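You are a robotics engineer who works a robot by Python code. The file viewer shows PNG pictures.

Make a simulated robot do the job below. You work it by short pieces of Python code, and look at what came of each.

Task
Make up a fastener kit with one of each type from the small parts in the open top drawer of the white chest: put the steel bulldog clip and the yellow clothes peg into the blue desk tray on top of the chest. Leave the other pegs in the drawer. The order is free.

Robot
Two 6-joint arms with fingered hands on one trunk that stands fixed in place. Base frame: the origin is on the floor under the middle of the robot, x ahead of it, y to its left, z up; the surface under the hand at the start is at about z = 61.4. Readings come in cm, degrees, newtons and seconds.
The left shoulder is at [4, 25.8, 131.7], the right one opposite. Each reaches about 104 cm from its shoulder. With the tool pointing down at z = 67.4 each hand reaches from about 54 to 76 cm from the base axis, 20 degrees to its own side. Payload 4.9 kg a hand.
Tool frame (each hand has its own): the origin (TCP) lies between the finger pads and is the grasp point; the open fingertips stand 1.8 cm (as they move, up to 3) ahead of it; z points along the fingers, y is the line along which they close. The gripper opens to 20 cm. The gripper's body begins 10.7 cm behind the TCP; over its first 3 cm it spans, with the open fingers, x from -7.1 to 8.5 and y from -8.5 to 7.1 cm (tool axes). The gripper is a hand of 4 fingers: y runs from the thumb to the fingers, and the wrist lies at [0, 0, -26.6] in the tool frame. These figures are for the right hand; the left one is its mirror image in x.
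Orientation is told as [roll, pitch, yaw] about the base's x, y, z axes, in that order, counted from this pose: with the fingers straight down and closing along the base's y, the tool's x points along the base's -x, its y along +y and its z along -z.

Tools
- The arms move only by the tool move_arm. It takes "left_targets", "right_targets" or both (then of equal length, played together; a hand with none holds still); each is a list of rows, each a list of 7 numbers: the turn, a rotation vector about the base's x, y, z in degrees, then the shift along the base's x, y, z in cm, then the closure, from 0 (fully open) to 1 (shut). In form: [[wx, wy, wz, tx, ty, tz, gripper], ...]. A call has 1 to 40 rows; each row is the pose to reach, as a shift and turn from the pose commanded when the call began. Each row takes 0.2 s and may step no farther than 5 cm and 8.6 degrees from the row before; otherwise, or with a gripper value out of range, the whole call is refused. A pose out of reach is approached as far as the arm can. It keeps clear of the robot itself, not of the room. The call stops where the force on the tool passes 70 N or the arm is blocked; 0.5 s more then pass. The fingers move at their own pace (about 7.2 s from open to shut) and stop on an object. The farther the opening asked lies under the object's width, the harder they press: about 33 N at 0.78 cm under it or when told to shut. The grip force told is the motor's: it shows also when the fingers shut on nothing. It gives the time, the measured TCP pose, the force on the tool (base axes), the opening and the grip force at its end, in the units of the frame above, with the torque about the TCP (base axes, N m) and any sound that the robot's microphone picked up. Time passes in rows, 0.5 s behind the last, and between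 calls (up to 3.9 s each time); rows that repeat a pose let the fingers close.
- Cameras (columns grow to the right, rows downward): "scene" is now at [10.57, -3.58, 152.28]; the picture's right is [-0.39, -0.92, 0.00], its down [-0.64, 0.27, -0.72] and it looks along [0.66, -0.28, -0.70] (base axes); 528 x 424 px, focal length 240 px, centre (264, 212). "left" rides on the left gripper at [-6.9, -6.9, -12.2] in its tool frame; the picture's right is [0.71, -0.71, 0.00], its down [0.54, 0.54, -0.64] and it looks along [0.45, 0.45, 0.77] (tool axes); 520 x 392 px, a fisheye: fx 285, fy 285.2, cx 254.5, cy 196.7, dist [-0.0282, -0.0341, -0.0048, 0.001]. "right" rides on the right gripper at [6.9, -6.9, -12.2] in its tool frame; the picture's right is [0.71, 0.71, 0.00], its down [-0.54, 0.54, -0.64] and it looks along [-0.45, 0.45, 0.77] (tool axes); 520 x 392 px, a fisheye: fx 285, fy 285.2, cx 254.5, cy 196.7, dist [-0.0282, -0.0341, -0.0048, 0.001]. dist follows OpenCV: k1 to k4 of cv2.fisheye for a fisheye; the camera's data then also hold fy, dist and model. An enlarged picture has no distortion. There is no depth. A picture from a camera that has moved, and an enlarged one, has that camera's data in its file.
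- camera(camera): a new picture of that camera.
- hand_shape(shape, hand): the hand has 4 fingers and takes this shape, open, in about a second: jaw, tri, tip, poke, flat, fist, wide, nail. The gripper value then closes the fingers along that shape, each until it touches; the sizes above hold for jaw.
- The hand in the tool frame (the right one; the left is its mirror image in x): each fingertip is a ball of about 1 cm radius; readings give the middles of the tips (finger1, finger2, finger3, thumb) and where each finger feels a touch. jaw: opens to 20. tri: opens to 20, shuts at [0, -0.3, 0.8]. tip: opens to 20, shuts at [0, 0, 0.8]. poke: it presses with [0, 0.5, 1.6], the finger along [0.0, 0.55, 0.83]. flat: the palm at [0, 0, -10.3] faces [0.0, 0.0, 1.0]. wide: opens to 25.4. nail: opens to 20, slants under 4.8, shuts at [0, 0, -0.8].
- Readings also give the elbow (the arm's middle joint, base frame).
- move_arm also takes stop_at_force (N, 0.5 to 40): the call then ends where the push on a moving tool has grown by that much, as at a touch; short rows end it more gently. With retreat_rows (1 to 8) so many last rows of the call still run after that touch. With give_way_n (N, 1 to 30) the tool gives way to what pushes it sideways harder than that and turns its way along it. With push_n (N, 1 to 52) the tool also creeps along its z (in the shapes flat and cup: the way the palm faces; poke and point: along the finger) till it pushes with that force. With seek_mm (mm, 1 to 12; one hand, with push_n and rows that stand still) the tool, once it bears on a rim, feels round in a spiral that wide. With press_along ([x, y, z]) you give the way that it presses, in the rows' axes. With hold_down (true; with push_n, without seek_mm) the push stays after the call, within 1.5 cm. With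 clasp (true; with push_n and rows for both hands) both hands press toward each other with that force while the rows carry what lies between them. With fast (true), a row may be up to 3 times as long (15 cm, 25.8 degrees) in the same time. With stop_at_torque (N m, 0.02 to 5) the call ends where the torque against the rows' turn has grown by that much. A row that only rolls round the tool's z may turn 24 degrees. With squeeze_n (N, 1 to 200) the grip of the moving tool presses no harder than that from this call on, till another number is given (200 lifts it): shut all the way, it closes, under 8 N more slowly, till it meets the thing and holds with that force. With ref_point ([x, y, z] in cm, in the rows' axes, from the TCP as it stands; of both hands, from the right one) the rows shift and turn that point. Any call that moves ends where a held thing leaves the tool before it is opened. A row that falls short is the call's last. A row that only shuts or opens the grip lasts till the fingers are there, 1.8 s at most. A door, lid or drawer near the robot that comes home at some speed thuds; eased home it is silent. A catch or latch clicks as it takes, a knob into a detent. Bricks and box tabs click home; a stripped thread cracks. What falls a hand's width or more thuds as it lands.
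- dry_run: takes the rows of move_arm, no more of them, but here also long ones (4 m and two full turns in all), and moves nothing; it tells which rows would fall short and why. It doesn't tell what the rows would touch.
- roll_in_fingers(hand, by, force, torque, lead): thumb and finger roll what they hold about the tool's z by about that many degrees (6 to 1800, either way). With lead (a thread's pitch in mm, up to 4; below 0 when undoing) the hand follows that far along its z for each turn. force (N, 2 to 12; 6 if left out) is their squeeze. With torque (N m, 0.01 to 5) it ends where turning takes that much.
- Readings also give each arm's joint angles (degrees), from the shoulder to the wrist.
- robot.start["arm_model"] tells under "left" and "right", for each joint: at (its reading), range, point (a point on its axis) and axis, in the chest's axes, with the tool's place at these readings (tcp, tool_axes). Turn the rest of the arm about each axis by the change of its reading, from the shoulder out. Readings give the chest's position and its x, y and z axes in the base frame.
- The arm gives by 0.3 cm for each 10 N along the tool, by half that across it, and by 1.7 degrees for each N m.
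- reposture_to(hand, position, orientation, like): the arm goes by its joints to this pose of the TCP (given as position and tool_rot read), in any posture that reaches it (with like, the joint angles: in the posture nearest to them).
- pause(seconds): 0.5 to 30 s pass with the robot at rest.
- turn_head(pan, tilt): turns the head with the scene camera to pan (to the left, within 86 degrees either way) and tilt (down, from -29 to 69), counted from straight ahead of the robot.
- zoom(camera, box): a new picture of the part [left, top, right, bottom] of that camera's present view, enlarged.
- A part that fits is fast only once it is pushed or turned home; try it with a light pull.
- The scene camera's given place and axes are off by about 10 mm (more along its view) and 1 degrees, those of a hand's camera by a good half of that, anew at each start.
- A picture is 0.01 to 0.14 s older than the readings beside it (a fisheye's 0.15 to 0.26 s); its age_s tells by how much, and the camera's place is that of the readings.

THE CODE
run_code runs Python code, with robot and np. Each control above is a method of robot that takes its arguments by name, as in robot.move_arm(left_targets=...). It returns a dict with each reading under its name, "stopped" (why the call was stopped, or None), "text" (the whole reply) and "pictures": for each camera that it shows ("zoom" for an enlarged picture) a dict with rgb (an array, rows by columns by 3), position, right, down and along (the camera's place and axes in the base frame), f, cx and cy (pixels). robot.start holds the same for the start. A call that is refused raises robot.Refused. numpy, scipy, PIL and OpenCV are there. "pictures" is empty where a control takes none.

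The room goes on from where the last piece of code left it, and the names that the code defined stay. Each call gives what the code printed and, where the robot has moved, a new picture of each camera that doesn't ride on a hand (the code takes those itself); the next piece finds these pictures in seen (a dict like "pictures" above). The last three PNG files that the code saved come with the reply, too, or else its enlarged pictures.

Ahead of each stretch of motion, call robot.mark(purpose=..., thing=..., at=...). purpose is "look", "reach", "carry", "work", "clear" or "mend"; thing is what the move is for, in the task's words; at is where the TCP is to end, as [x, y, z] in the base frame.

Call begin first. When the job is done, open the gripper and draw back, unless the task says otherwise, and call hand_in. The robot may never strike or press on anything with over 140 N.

Request:
begin()

```text
The code runs in /workdir/runs/start0.
clock: 0.0
left_position: [44.31, 40.52, 109.8]
left_tool_rot: [0.1, 0.0, 0.0]
left_ft_force: [-0.9, -0.2, 0.7]
left_torque: [-0.03, -0.01, -0.05]
left_finger_gap: 19.98
left_gripper_force: 0.0
left_shape: jaw
left_fingertips: [[-11.0, 0.04, 0.83], [0.04, 10.95, 0.77], [11.06, 0.02, 0.76], [0.03, -11.04, 0.79]]
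left_joint angles: [-10.7, 129.6, 0.0, 121.8, -80.0, 71.5, -82.1]
left_elbow: [11.63, 54.55, 154.28]
right_position: [48.57, -55.28, 109.86]
right_tool_rot: [0.0, 0.0, -31.2]
right_ft_force: [0.2, -0.3, 1.2]
right_torque: [0.01, 0.01, -0.01]
right_finger_gap: 19.99
right_gripper_force: 0.0
right_shape: jaw
right_fingertips: [[10.82, -0.05, 0.77], [0.05, 10.89, 0.83], [-10.9, -0.07, 0.83], [0.06, -11.02, 0.8]]
right_joint angles: [-11.2, 114.2, 0.0, 101.7, 137.6, -88.4, -21.7]
right_elbow: [10.25, -60.15, 146.17]
chest position: [0.0, -0.09, 131.76]
chest axes: [[1.0, 0.0, 0.0], [0.0, 1.0, 0.0], [0.0, 0.0, 1.0]]
head pan, tilt: [-22.7, 44.1]
at 0 s; pictures: scene
```

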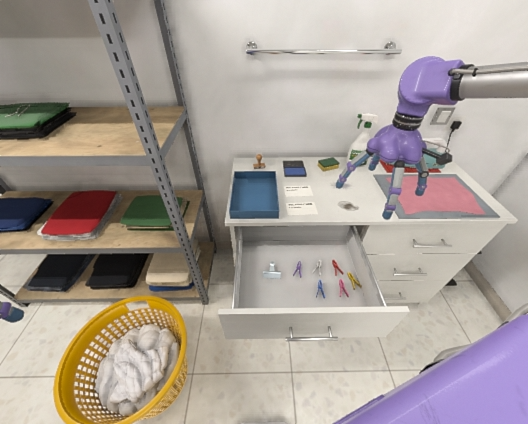

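```python
from PIL import Image
s=robot.start['pictures']['scene']
print({k:v for k,v in s.items() if k!='rgb'})
print(robot.start.keys())
print(robot.start['arm_model'])
z1=robot.zoom(camera='scene',box=[210,205,420,350])
z2=robot.zoom(camera='scene',box=[255,245,375,310])
z3=robot.zoom(camera='scene',box=[215,140,375,240])
for i,z in enumerate([z1,z2,z3]):
    p=z['pictures']['zoom']
    print({k:v for k,v in p.items() if k!='rgb'},p['rgb'].shape)
    Image.fromarray(p['rgb']).save(f'z{i}.png')
```

```text
{'position': array([ 10.57,  -3.58, 152.28]), 'right': array([-0.3861, -0.9225,  0.    ]), 'down': array([-0.6419,  0.2686, -0.7181]), 'along': array([ 0.6625, -0.2773, -0.6959]), 'f': 240.1, 'cx': 264.0, 'cy': 212.0, 'age_s': 0.09}
dict_keys(['stopped', 'text', 'clock', 'left_position', 'left_tool_rot', 'left_ft_force', 'left_torque', 'left_finger_gap', 'left_gripper_force', 'left_shape', 'left_fingertips', 'left_joint angles', 'left_elbow', 'right_position', 'right_tool_rot', 'right_ft_force', 'right_torque', 'right_finger_gap', 'right_gripper_force', 'right_shape', 'right_fingertips', 'right_joint angles', 'right_elbow', 'chest position', 'chest axes', 'head pan, tilt', 'pictures', 'arm_model'])
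{'left': {'at': [-10.71, 129.56, 0.0, 121.81, -80.02, 71.52, -82.06], 'range': [[-66.0, 170.0], [-23.0, 147.0], [0.0, 0.0], [2.0, 144.0], [-164.0, 164.0], [-164.0, 164.0], [-172.0, 172.0]], 'point': [[4.0, 18.16, 0.0], [4.0, 25.81, 0.0], [5.33, 34.44, 7.01], [11.64, 54.58, 22.74], [23.5, 51.55, 17.95], [44.4, 40.56, 4.75], [44.4, 40.56, -0.75]], 'axis': [[0.0, -1.0, 0.0], [0.9826, 0.0, -0.1859], [0.0, 0.0, 0.0], [-0.1433, 0.6368, -0.7576], [-0.7725, 0.4064, 0.4878], [0.1196, 0.8576, 0.5002], [0.0, 0.0, 1.0]], 'slides': [False, False, False, False, False, False, False], 'tcp': [44.4, 40.56, -21.82], 'tool_axes': [[-1.0, 0.0, 0.0], [0.0, 1.0, 0.0], [0.0, 0.0, -1.0]]}, 'right': {'at': [-11.16, 114.23, 0.0, 101.74, 137.56, -88.37, -21.67], 'range': [[-66.0, 170.0], [-23.0, 147.0], [0.0, 0.0], [2.0, 144.0], [-164.0, 164.0], [-164.0, 164.0], [-172.0, 172.0]], 'point': [[4.0, -18.17, 0.0], [4.0, -25.81, 0.0], [4.89, -36.02, 4.51], [10.18, -59.84, 14.39], [23.11, -60.4, 12.1], [48.66, -55.38, 4.75], [48.66, -55.38, -0.75]], 'axis': [[0.0, -1.0, 0.0], [-0.9811, 0.0, 0.1936], [0.0, 0.0, 0.0], [0.1766, 0.4104, 0.8946], [0.9444, 0.1855, -0.2715], [0.5216, -0.6912, -0.5002], [0.0, 0.0, -1.0]], 'slides': [False, False, False, False, False, False, False], 'tcp': [48.66, -55.38, -21.82], 'tool_axes': [[-0.8546, 0.5193, 0.0], [0.5193, 0.8546, 0.0], [0.0, 0.0, -1.0]]}}
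{'position': array([ 10.57,  -3.58, 152.28]), 'right': array([-0.3861, -0.9225,  0.    ]), 'down': array([-0.6419,  0.2686, -0.7181]), 'along': array([ 0.6625, -0.2773, -0.6959]), 'f': 603.6, 'cx': 135.8, 'cy': 47.3, 'age_s': 0.09} (424, 528, 3)
{'position': array([ 10.57,  -3.58, 152.28]), 'right': array([-0.3861, -0.9225,  0.    ]), 'down': array([-0.6419,  0.2686, -0.7181]), 'along': array([ 0.6625, -0.2773, -0.6959]), 'f': 1056.3, 'cx': 39.6, 'cy': -76.2, 'age_s': 0.09} (424, 528, 3)
{'position': array([ 10.57,  -3.58, 152.28]), 'right': array([-0.3861, -0.9225,  0.    ]), 'down': array([-0.6419,  0.2686, -0.7181]), 'along': array([ 0.6625, -0.2773, -0.6959]), 'f': 792.2, 'cx': 161.7, 'cy': 284.6, 'age_s': 0.09} (424, 528, 3)
at 0 s; pictures: z0.png, z1.png, z2.png
```

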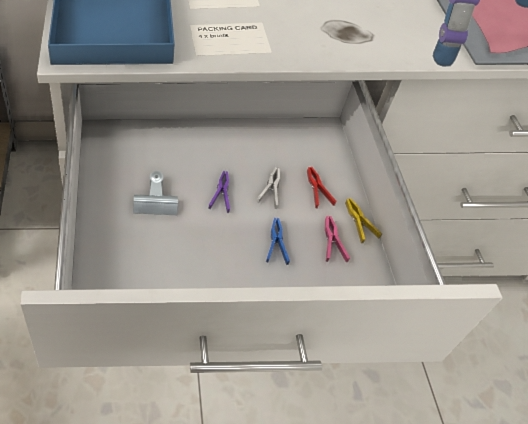

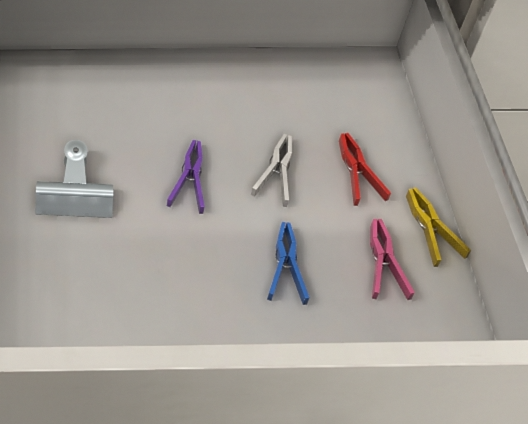

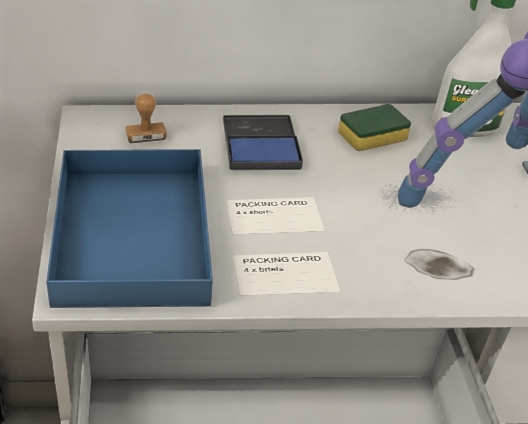

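```python
import cv2
r=robot.camera(camera='right'); R0=r['pictures']['right']
l=robot.camera(camera='left'); L0=l['pictures']['left']
print({k:v for k,v in R0.items() if k!='rgb'})
print({k:v for k,v in L0.items() if k!='rgb'})
Image.fromarray(R0['rgb']).resize((1040,784),Image.LANCZOS).save('r0.png')
Image.fromarray(L0['rgb']).resize((1040,784),Image.LANCZOS).save('l0.png')
S0=s
Image.fromarray(S0['rgb']).resize((1056,848),Image.LANCZOS).save('s0.png')
def ray(p,u,v):
    if 'dist' in p and p.get('dist') is not None:
        K=np.array([[p['f'],0,p['cx']],[0,p.get('fy',p['f']),p['cy']],[0,0,1]])
        x,y=cv2.fisheye.undistortPoints(np.array([[[u,v]]],float),K,np.array(p['dist'],float))[0,0]
    else:
        x=(u-p['cx'])/p['f'];y=(v-p['cy'])/p['f']
    d=np.array(p['right'])*x+np.array(p['down'])*y+np.array(p['along'])
    return np.array(p['position'],float),d/np.linalg.norm(d)
def onz(p,u,v,z):
    o,d=ray(p,u,v); return o+d*(z-o[2])/d[2]
def tri(*obs):
    A=np.zeros((3,3));b=np.zeros(3);rs=[]
    for p,u,v in obs:
        o,d=ray(p,u,v);M=np.eye(3)-np.outer(d,d);A+=M;b+=M@o;rs.append((o,M))
    X=np.linalg.solve(A,b)
    return X,[round(float(np.linalg.norm(M@(X-o))),2) for o,M in rs]
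def proj(p,X):
    d=np.array(X,float)-np.array(p['position'])
    c=np.array([d@p['right'],d@p['down'],d@p['along']])
    if 'dist' in p and p.get('dist') is not None:
        r=np.hypot(c[0],c[1]);th=np.arctan2(r,c[2]);k=p['dist']
        td=th*(1+k[0]*th**2+k[1]*th**4+k[2]*th**6+k[3]*th**8)
        return np.array([p['cx']+p['f']*td*c[0]/r,p['cy']+p.get('fy',p['f'])*td*c[1]/r])
    return np.array([p['cx']+p['f']*c[0]/c[2],p['cy']+p['f']*c[1]/c[2]])
np.set_printoptions(precision=2,suppress=True)
Z1,Z2,Z3=[z['pictures']['zoom'] for z in (z1,z2,z3)]
for n,uv in dict(clip=(75,195),yel=(428,222),bl=(0,50),br=(398,47)).items(): print(n,onz(Z2,*uv,61.4))
```

```text
{'position': array([ 39.18, -57.76, 122.15]), 'right': array([-2.371e-01,  9.715e-01,  8.000e-04]), 'down': array([0.7438, 0.1811, 0.6435]), 'along': array([ 0.625 ,  0.1532, -0.7655]), 'f': 285.0, 'cx': 254.5, 'cy': 196.7, 'fy': 285.2, 'dist': array([-0.0282, -0.0341, -0.0048,  0.001 ]), 'model': 'fisheye', 'age_s': 0.215}
{'position': array([ 51.24,  33.82, 122.01]), 'right': array([-7.080e-01, -7.062e-01, -1.000e-04]), 'down': array([-0.541 ,  0.5423,  0.6429]), 'along': array([-0.4539,  0.4552, -0.7659]), 'f': 285.0, 'cx': 254.5, 'cy': 196.7, 'fy': 285.2, 'dist': array([-0.0282, -0.0341, -0.0048,  0.001 ]), 'model': 'fisheye', 'age_s': 0.206}
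clip [ 60.62 -28.28  61.4 ]
yel [ 44.89 -58.26  61.4 ]
bl [ 80.36 -28.07  61.4 ]
br [ 63.8  -68.74  61.4 ]
at 0 s; pictures: r0.png, l0.png, s0.png
```

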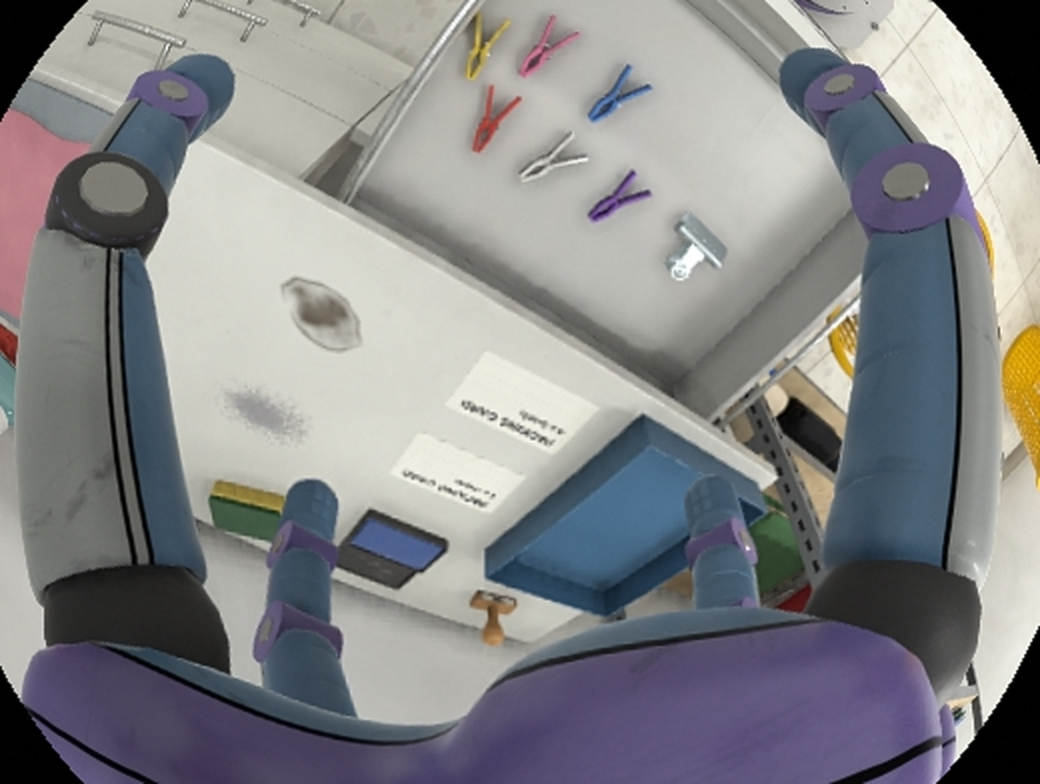

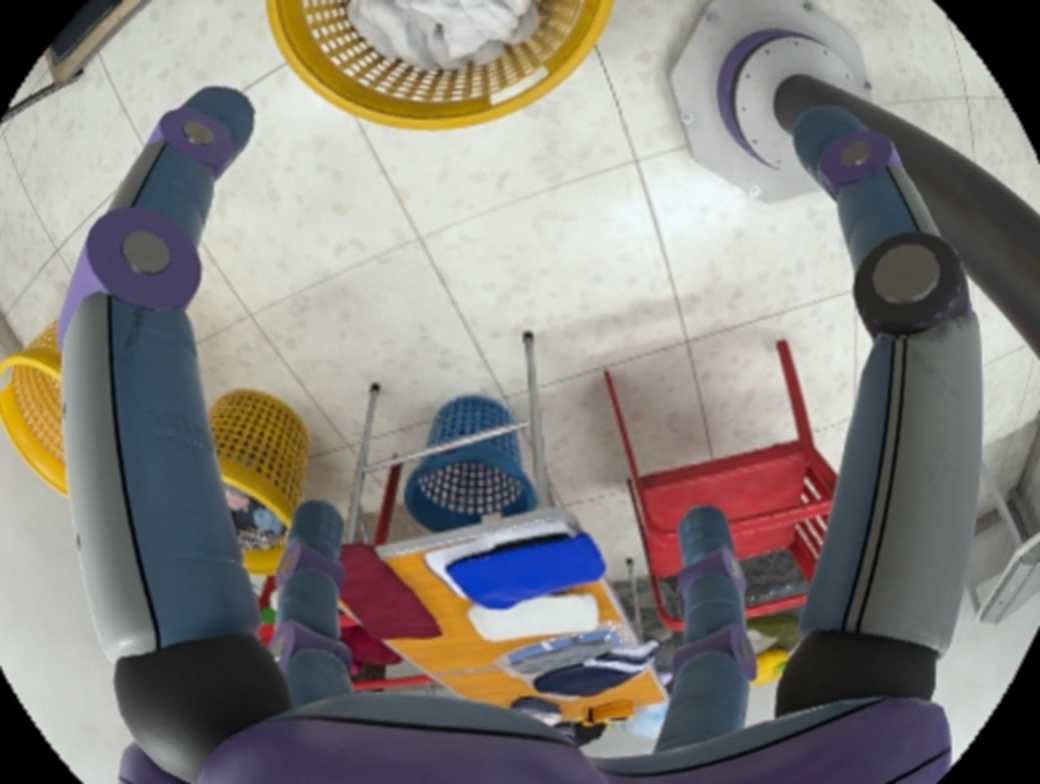

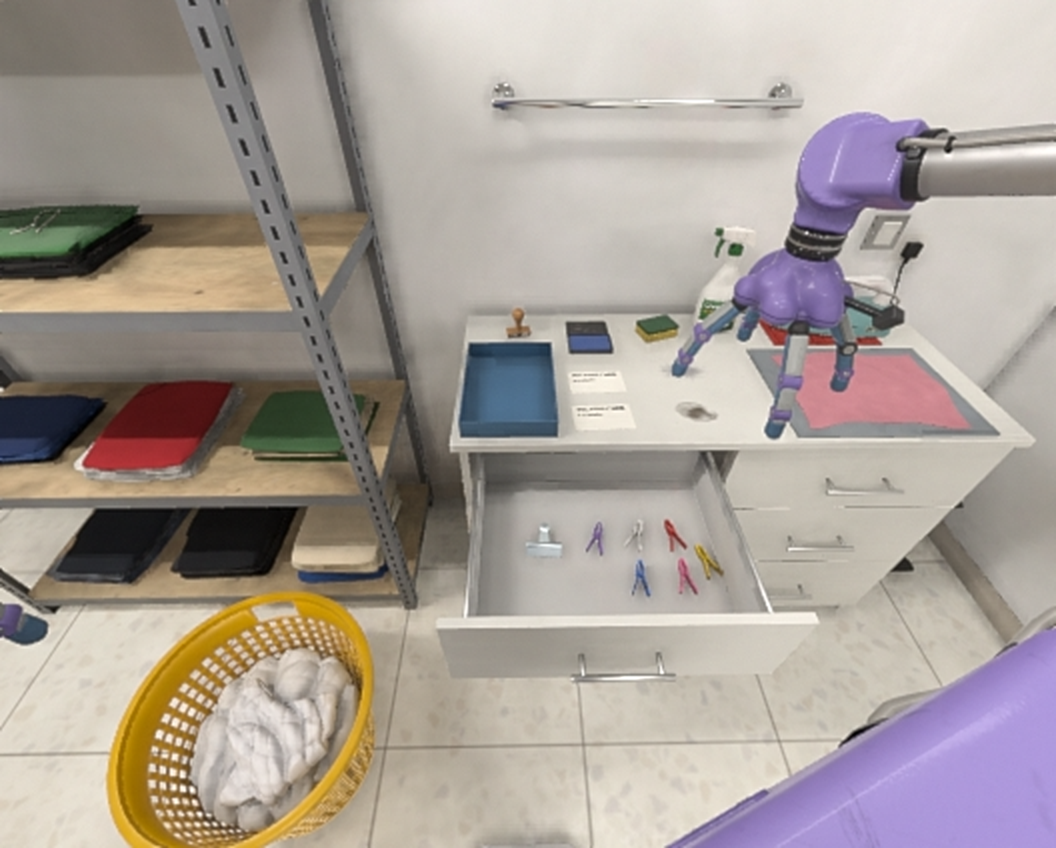

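```python
def zoom(cam,box,name=None,scale=2):
    p=robot.zoom(camera=cam,box=box)['pictures']['zoom']
    if name:
        im=Image.fromarray(p['rgb']); im.resize((im.width*scale,im.height*scale),Image.LANCZOS).save(name)
    return p
RZ1=zoom('right',[205,0,305,80],'a.png')
RZ2=zoom('right',[310,90,390,150],'b.png')
SZ1=zoom('scene',[325,250,395,310],'c.png')
for p in (RZ1,RZ2,SZ1): print({k:v for k,v in p.items() if k!='rgb'},p['rgb'].shape)
```

```text
{'position': array([ 39.18, -57.76, 122.15]), 'right': array([-0.24,  0.97,  0.  ]), 'down': array([0.74, 0.18, 0.64]), 'along': array([ 0.62,  0.15, -0.77]), 'f': 1177.9, 'cx': 256.9, 'cy': 1028.1, 'age_s': 0.215} (520, 520, 3)
{'position': array([ 39.18, -57.76, 122.15]), 'right': array([-0.24,  0.97,  0.  ]), 'down': array([0.74, 0.18, 0.64]), 'along': array([ 0.62,  0.15, -0.77]), 'f': 1464.8, 'cx': -292.4, 'cy': 702.3, 'age_s': 0.215} (520, 520, 3)
{'position': array([ 10.57,  -3.58, 152.28]), 'right': array([-0.39, -0.92,  0.  ]), 'down': array([-0.64,  0.27, -0.72]), 'along': array([ 0.66, -0.28, -0.7 ]), 'f': 1696.5, 'cx': -414.4, 'cy': -268.5, 'age_s': 0.09} (424, 528, 3)
at 0 s; pictures: a.png, b.png, c.png
```

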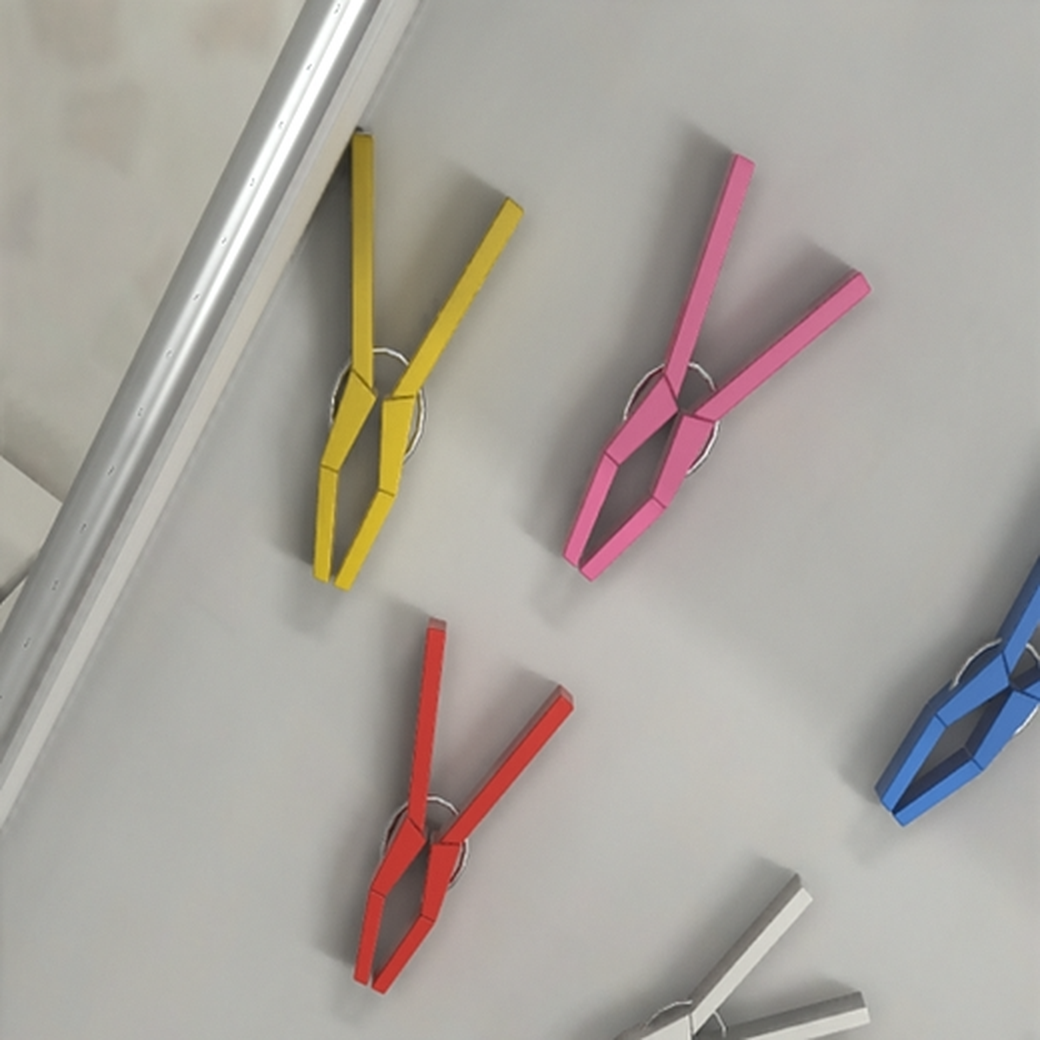

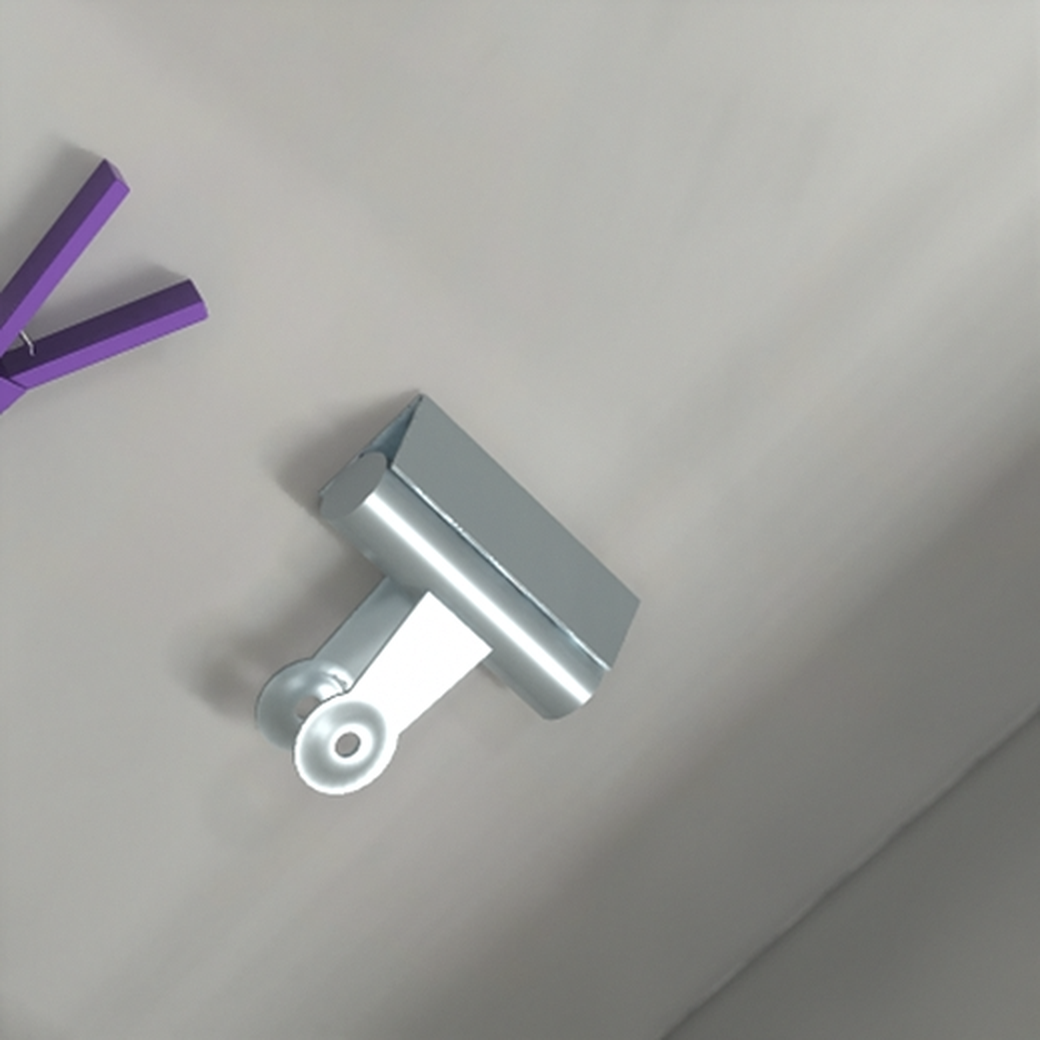

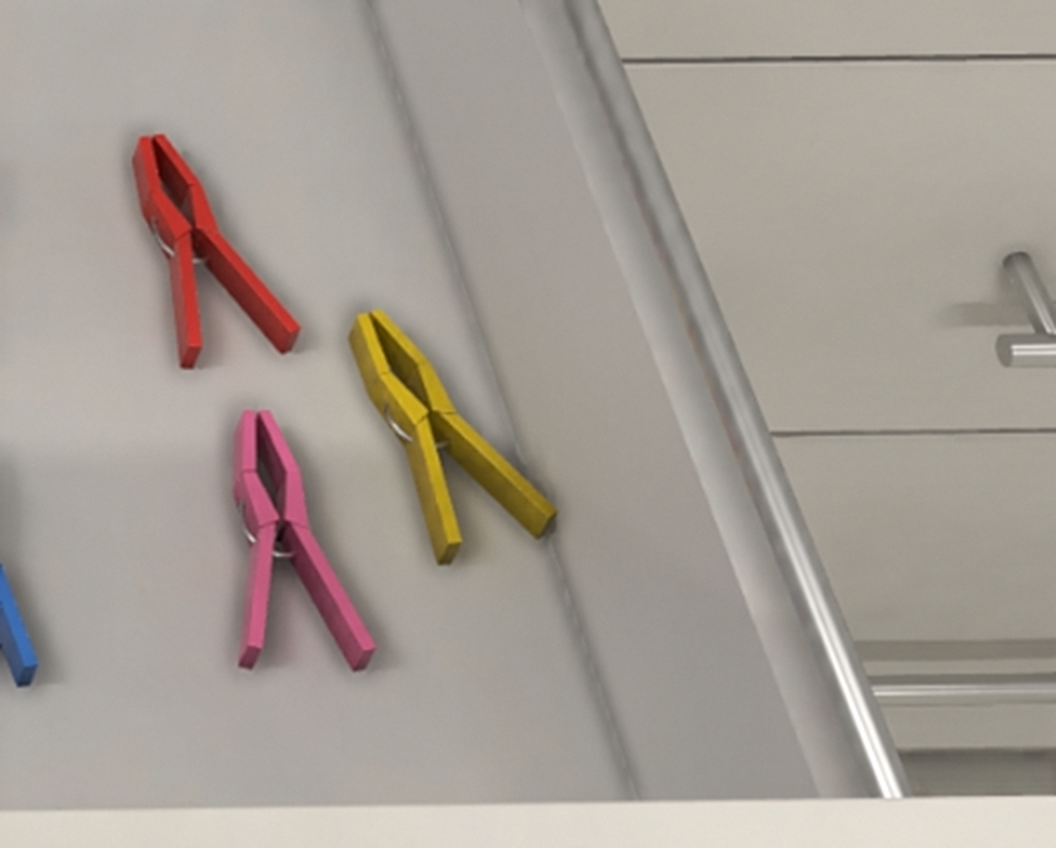

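```python
def h(p,u,v,k=2): return (p,(u+0.5)/k-0.5,(v+0.5)/k-0.5)
pts={
'y_tip':((332,585),(370,314)),
'y_legwall':((362,133),(553,514)),
'y_legfree':((514,205),(453,543)),
'y_piv':((381,394),(432,412)),
'p_tip':((579,570),(257,412)),
'p_l1':((744,159),(368,650)),
'p_l2':((865,282),(253,650)),
'r_tip':((370,987),(152,137)),
'r_l1':((437,629),(294,330)),
'r_l2':((567,701),(193,346)),
}
for n,(a,b) in pts.items():
    print(n,*tri(h(RZ1,*a),h(SZ1,*b)), onz(*h(RZ1,*a),62.3), onz(*h(SZ1,*b),62.3))
SZ2=zoom('scene',[250,252,295,286],'a.png')
SZ3=zoom('scene',[215,160,300,230],'b.png')
RZ3=zoom('right',[230,180,400,320],'c.png')
```

```text
y_tip [ 48.65 -59.57  60.78] [0.08, 0.08] [ 48.34 -59.56  62.3 ] [ 48.09 -58.62  62.3 ]
y_legwall [ 40.92 -60.4   60.86] [0.2, 0.2] [ 40.71 -60.43  62.3 ] [ 40.61 -59.41  62.3 ]
y_legfree [ 41.31 -57.15  60.78] [0.21, 0.21] [ 41.08 -57.25  62.3 ] [ 40.99 -56.17  62.3 ]
y_piv [ 45.03 -59.17  60.91] [0.17, 0.17] [ 44.75 -59.21  62.3 ] [ 44.65 -58.26  62.3 ]
p_tip [ 47.08 -54.28  60.93] [0.12, 0.12] [ 46.8  -54.41  62.3 ] [ 46.65 -53.48  62.3 ]
p_l1 [ 39.51 -52.78  60.85] [0.23, 0.23] [ 39.31 -53.    62.3 ] [ 39.26 -51.91  62.3 ]
p_l2 [ 40.8  -49.75  60.84] [0.2, 0.2] [ 40.59 -50.03  62.3 ] [ 40.5  -48.94  62.3 ]
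r_tip [ 56.71 -57.08  60.84] [0.04, 0.04] [ 56.26 -57.11  62.3 ] [ 56.02 -56.22  62.3 ]
r_l1 [ 48.99 -57.08  60.82] [0.16, 0.16] [ 48.61 -57.16  62.3 ] [ 48.52 -56.16  62.3 ]
r_l2 [ 49.69 -53.87  60.86] [0.18, 0.18] [ 49.28 -54.03  62.3 ] [ 49.24 -53.03  62.3 ]
at 0 s; pictures: a.png, b.png, c.png
```

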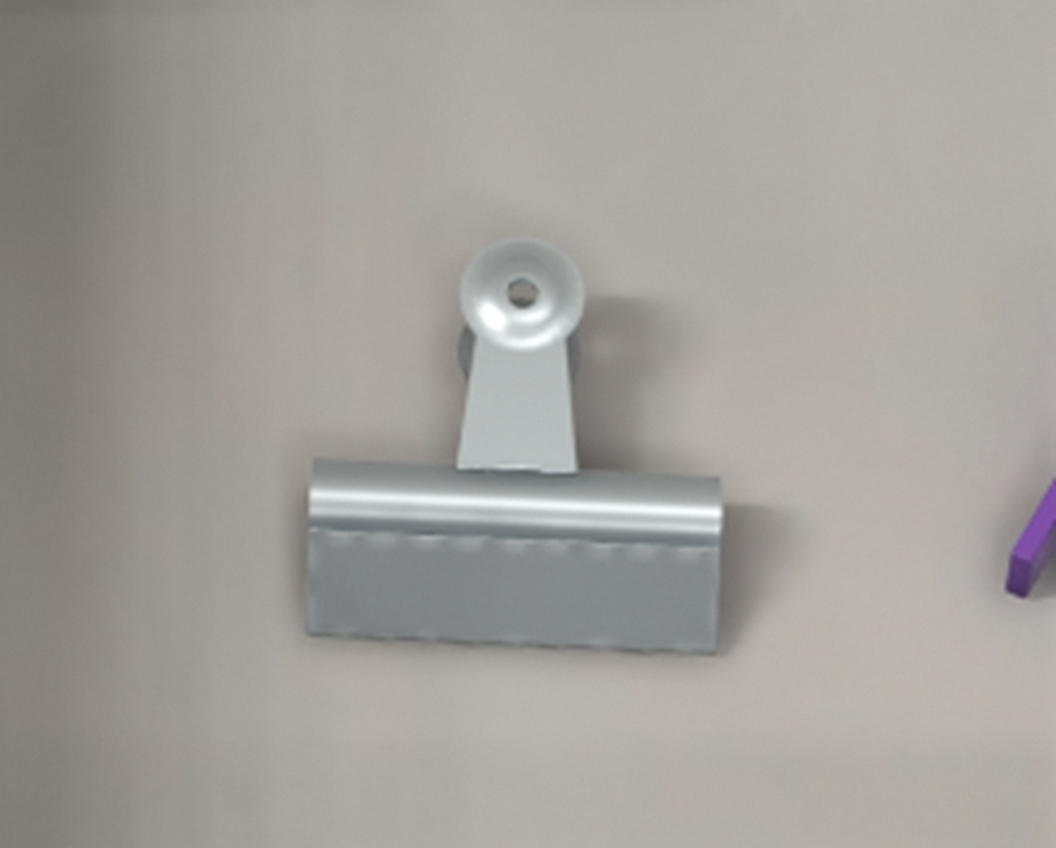

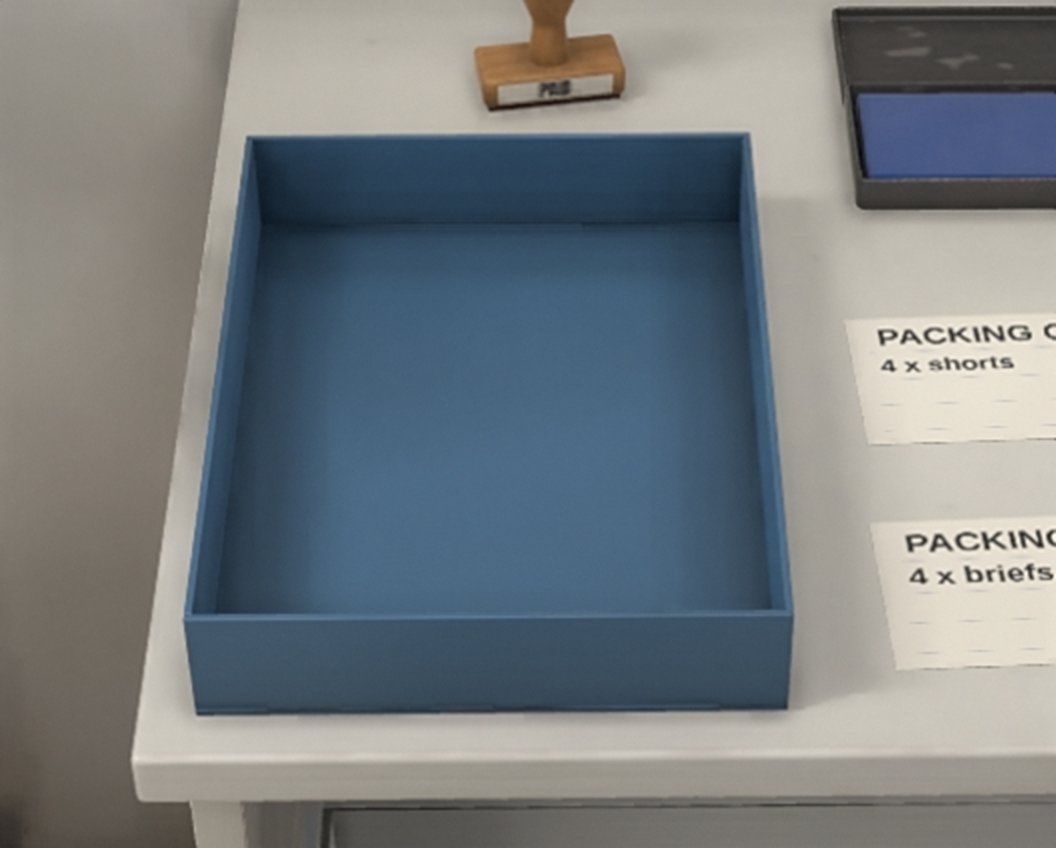

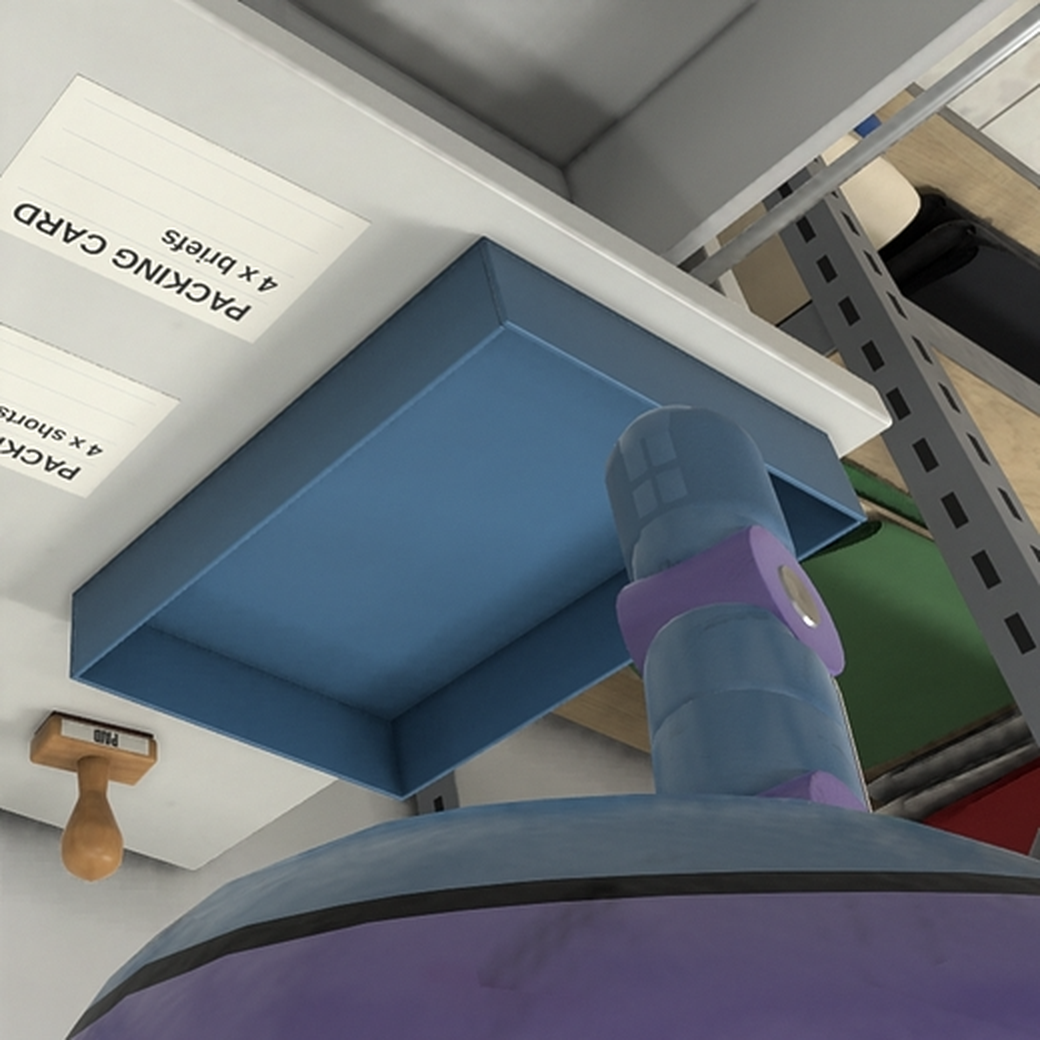

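```python
for n,(a,b) in {'hole':((347,744),(522,292)),'jawR':((421,394),(716,654)),'jawL':((640,599),(307,634)),'topR':((394,466),(719,546)),'topL':((609,668),(309,528))}.items():
    print(n,*tri(h(RZ2,*a),h(SZ2,*b)))
for n,(a,b) in {'tFR':((505,323),(793,613)),'tFRb':((485,237),(788,708)),'tFL':((864,519),(186,618)),'tBL':((404,798),(247,136)),'tBR':((72,678),(749,133)),'inBL':((392,720),(262,224)),'topcorner':((891,423),(133,762)),'card':((371,221),(897,670))}.items():
    print(n,*tri(h(RZ3,*a),h(SZ3,*b)))
SZ4=zoom('scene',[320,210,420,330],'a.png')
RZ4=zoom('right',[140,0,280,130],'b.png')
RZ5=zoom('right',[300,0,450,130],'c.png')
```

```text
hole [ 64.37 -30.13  62.62] [0.21, 0.21]
jawR [ 57.44 -31.    60.06] [0.21, 0.21]
jawL [ 60.53 -24.21  60.3 ] [0.25, 0.25]
topR [ 58.57 -31.53  61.64] [0.24, 0.24]
topL [ 61.75 -24.77  61.63] [0.28, 0.28]
tFR [ 72.27 -36.1   85.64] [0.1, 0.1]
tFRb [ 72.11 -36.07  81.27] [0.13, 0.13]
tFL [ 79.47 -17.44  85.76] [0.25, 0.25]
tBL [105.19 -27.67  85.84] [0.15, 0.15]
tBR [ 98.04 -46.32  85.79] [0.03, 0.03]
inBL [104.86 -27.84  81.76] [0.13, 0.13]
topcorner [ 78.38 -14.78  81.02] [0.23, 0.23]
card [ 72.53 -40.45  81.05] [0.11, 0.11]
at 0 s; pictures: a.png, b.png, c.png
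```

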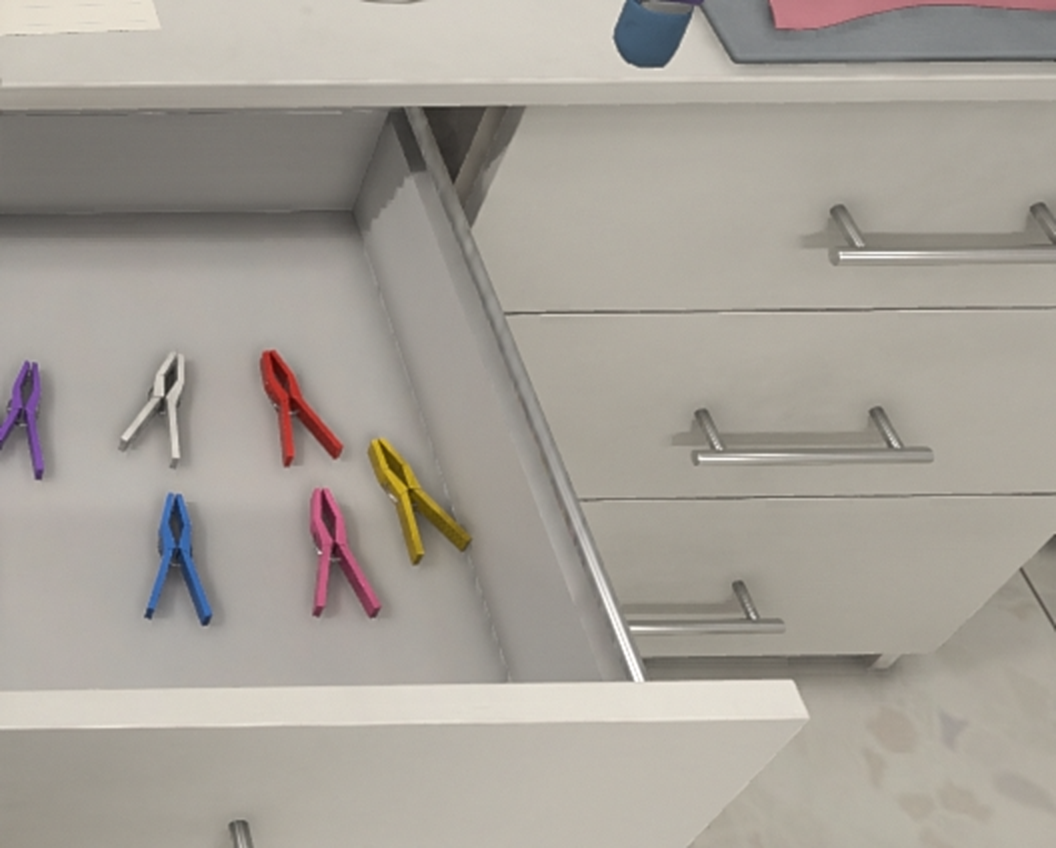

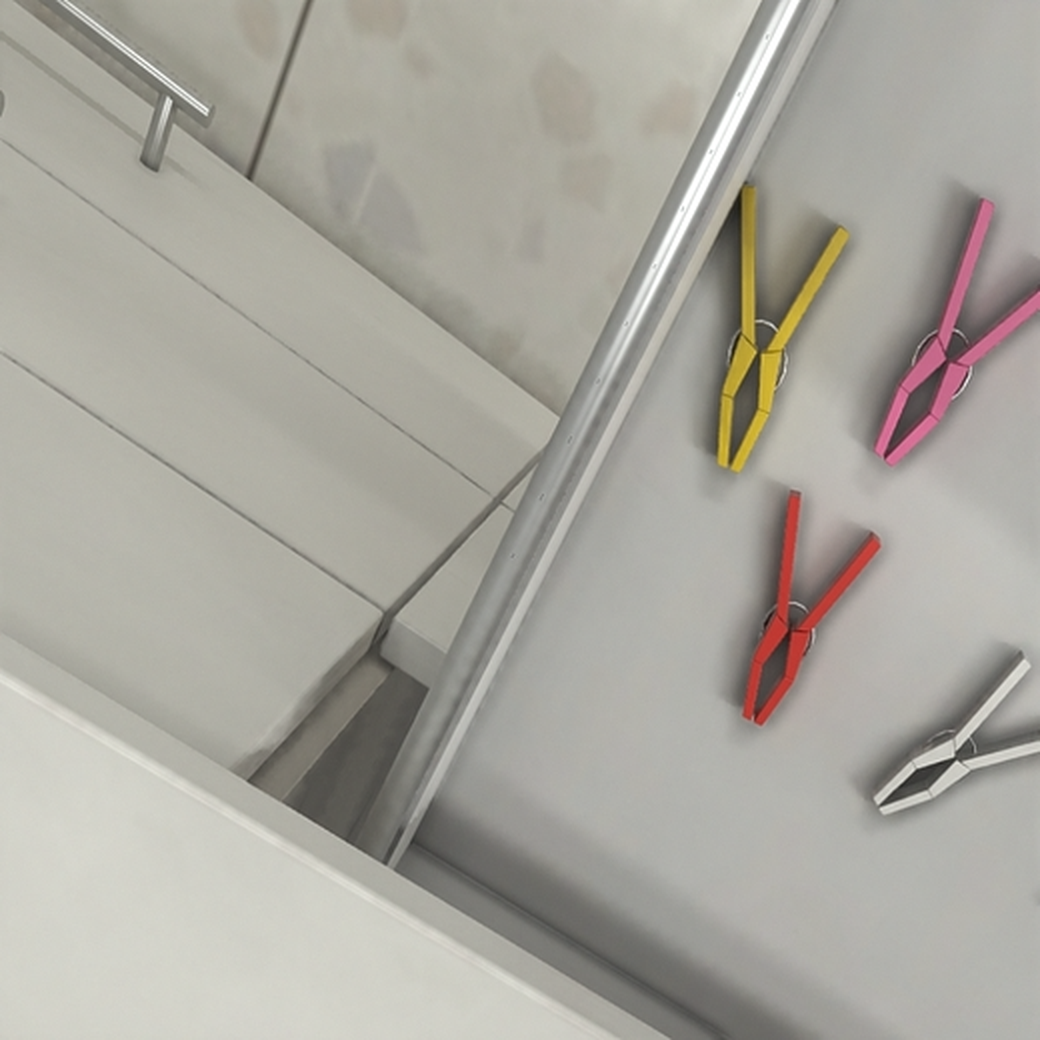

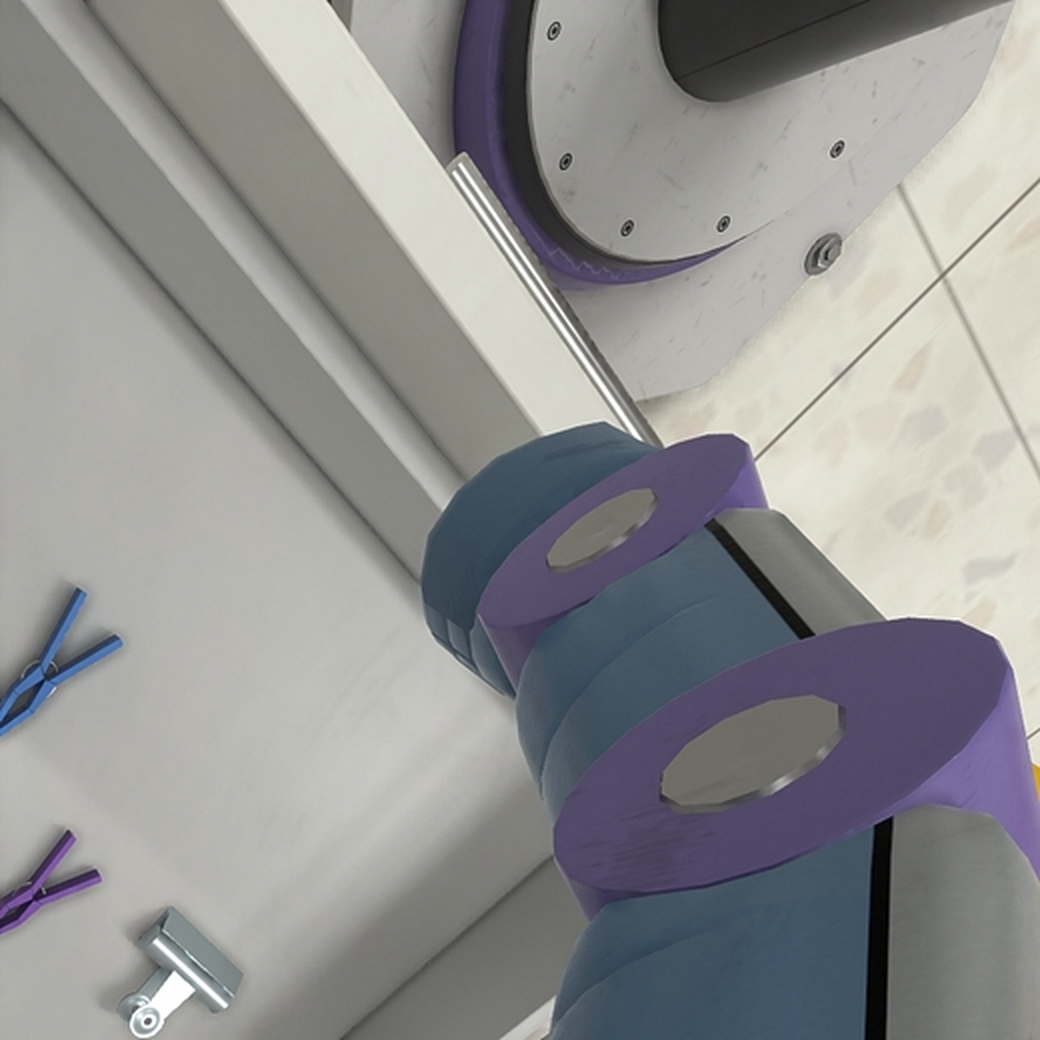

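```python
def plane(p,a,b):
    o,d1=ray(*h(p,*a));_,d2=ray(*h(p,*b));n=np.cross(d1,d2);n/=np.linalg.norm(n);return n,n@o
def line(pl1,pl2,near):
    d=np.cross(pl1[0],pl2[0]);d/=np.linalg.norm(d)
    X=np.linalg.solve(np.array([pl1[0],pl2[0],d]),[pl1[1],pl2[1],d@near]);return X,d
for zf in (59.9,61.4):
    a=onz(*h(SZ1,370,0),zf);b=onz(*h(SZ1,637,797),zf);print('floorline',a,b,np.degrees(np.arctan2(*(a-b)[[1,0]])))
near=np.array([44,-61,70.])
print('walltop',line(plane(SZ1,(520,0),(820,797)),plane(RZ4,(828,0),(395,868)),near))
print('rail',line(plane(SZ1,(582,0),(889,797)),plane(RZ4,(783,0),(369,850)),near))
th=np.radians(-22.0)
U=np.array([np.cos(th),np.sin(th),0]);V=np.array([-np.sin(th),np.cos(th),0]);W=np.array([0,0,1.])
D=np.array([U,V,W])
def d(X): return D@np.array(X)
print('floorline',d(onz(*h(SZ1,370,0),59.9)),d(onz(*h(SZ1,637,797),59.9)))
print('walltop',d(line(plane(SZ1,(520,0),(820,797)),plane(RZ4,(828,0),(395,868)),near)[0]))
print('rail',d(line(plane(SZ1,(582,0),(889,797)),plane(RZ4,(783,0),(369,850)),near)[0]))
for n,(a,b) in pts.items(): print(n,d(tri(h(RZ1,*a),h(SZ1,*b))[0]))
print('top edge',d([78.38,-14.78,81]), d(onz(*h(SZ4,0,85),81)),d(onz(*h(SZ4,1050,76),81)))
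print('front inner top',[d(x) for x in line(plane(SZ4,(0,689),(792,679)),plane(RZ5,(203,0),(545,432)),near)])
print('front outer top',[d(x) for x in line(plane(SZ4,(0,729),(808,717)),plane(RZ5,(329,0),(630,432)),near)])
print('front floor', d(onz(*h(RZ5,0,102),59.9)),d(onz(*h(RZ5,420,580),59.9)))
print('back corner',d(onz(*h(SZ4,355,211),59.9)), 'left back',d(onz(Z1,81,120,59.9)),d(onz(Z1,72,288,59.9)))
print('clip',d([58.57,-31.53,61.6]),d([61.75,-24.77,61.6]),d([64.37,-30.13,62.6]),d([57.44,-31,60]))
print('tray',d([72.27,-36.1,85.6]),d([105.19,-27.67,85.8]))
print('hand',d([48.57,-55.28,109.86]),'shoulder',d([4,-25.8,131.7]))
H1=zoom('scene',[325,100,465,225],'a.png')
```

```text
floorline [ 59.03 -67.56  59.9 ] [ 33.57 -57.43  59.9 ] -21.70363432799373
floorline [ 58.25 -66.52  61.4 ] [ 33.19 -56.55  61.4 ] -21.703634327993747
walltop (array([ 43.76, -61.65,  69.64]), array([-0.93,  0.36, -0.03]))
rail (array([ 43.4 , -62.44,  71.43]), array([-0.93,  0.36, -0.03]))
floorline [ 80.04 -40.53  59.9 ] [ 52.63 -40.67  59.9 ]
walltop [ 63.67 -40.76  69.64]
rail [ 63.63 -41.64  71.43]
y_tip [ 67.42 -37.01  60.78]
y_legwall [ 60.56 -40.67  60.86]
y_legfree [ 59.71 -37.51  60.78]
y_piv [ 63.92 -38.    60.91]
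p_tip [ 63.99 -32.69  60.93]
p_l1 [ 56.41 -34.14  60.85]
p_l2 [ 56.47 -30.85  60.84]
r_tip [ 73.97 -31.68  60.84]
r_l1 [ 66.81 -34.57  60.82]
r_l2 [ 66.25 -31.34  60.86]
top edge [78.21 15.66 81.  ] [ 78.69 -12.97  81.  ] [ 78.66 -74.15  81.  ]
front inner top [array([ 44.39, -40.89,  78.16]), array([ 0.02, -1.  , -0.05])]
front outer top [array([ 42.42, -40.43,  78.74]), array([ 0.01, -1.  , -0.02])]
front floor [ 45.36 -39.64  59.9 ] [ 44.8  -10.04  59.9 ]
back corner [ 86.26 -40.53  59.9 ] left back [86.17 10.43 59.9 ] [52.71 10.06 59.9 ]
clip [66.12 -7.29 61.6 ] [66.53  0.17 61.6 ] [70.97 -3.82 62.6 ] [64.87 -7.23 60.  ]
tray [80.53 -6.4  85.6 ] [107.9   13.75  85.8 ]
hand [ 65.74 -33.06 109.86] shoulder [ 13.37 -22.42 131.7 ]
at 0 s; pictures: a.png
```

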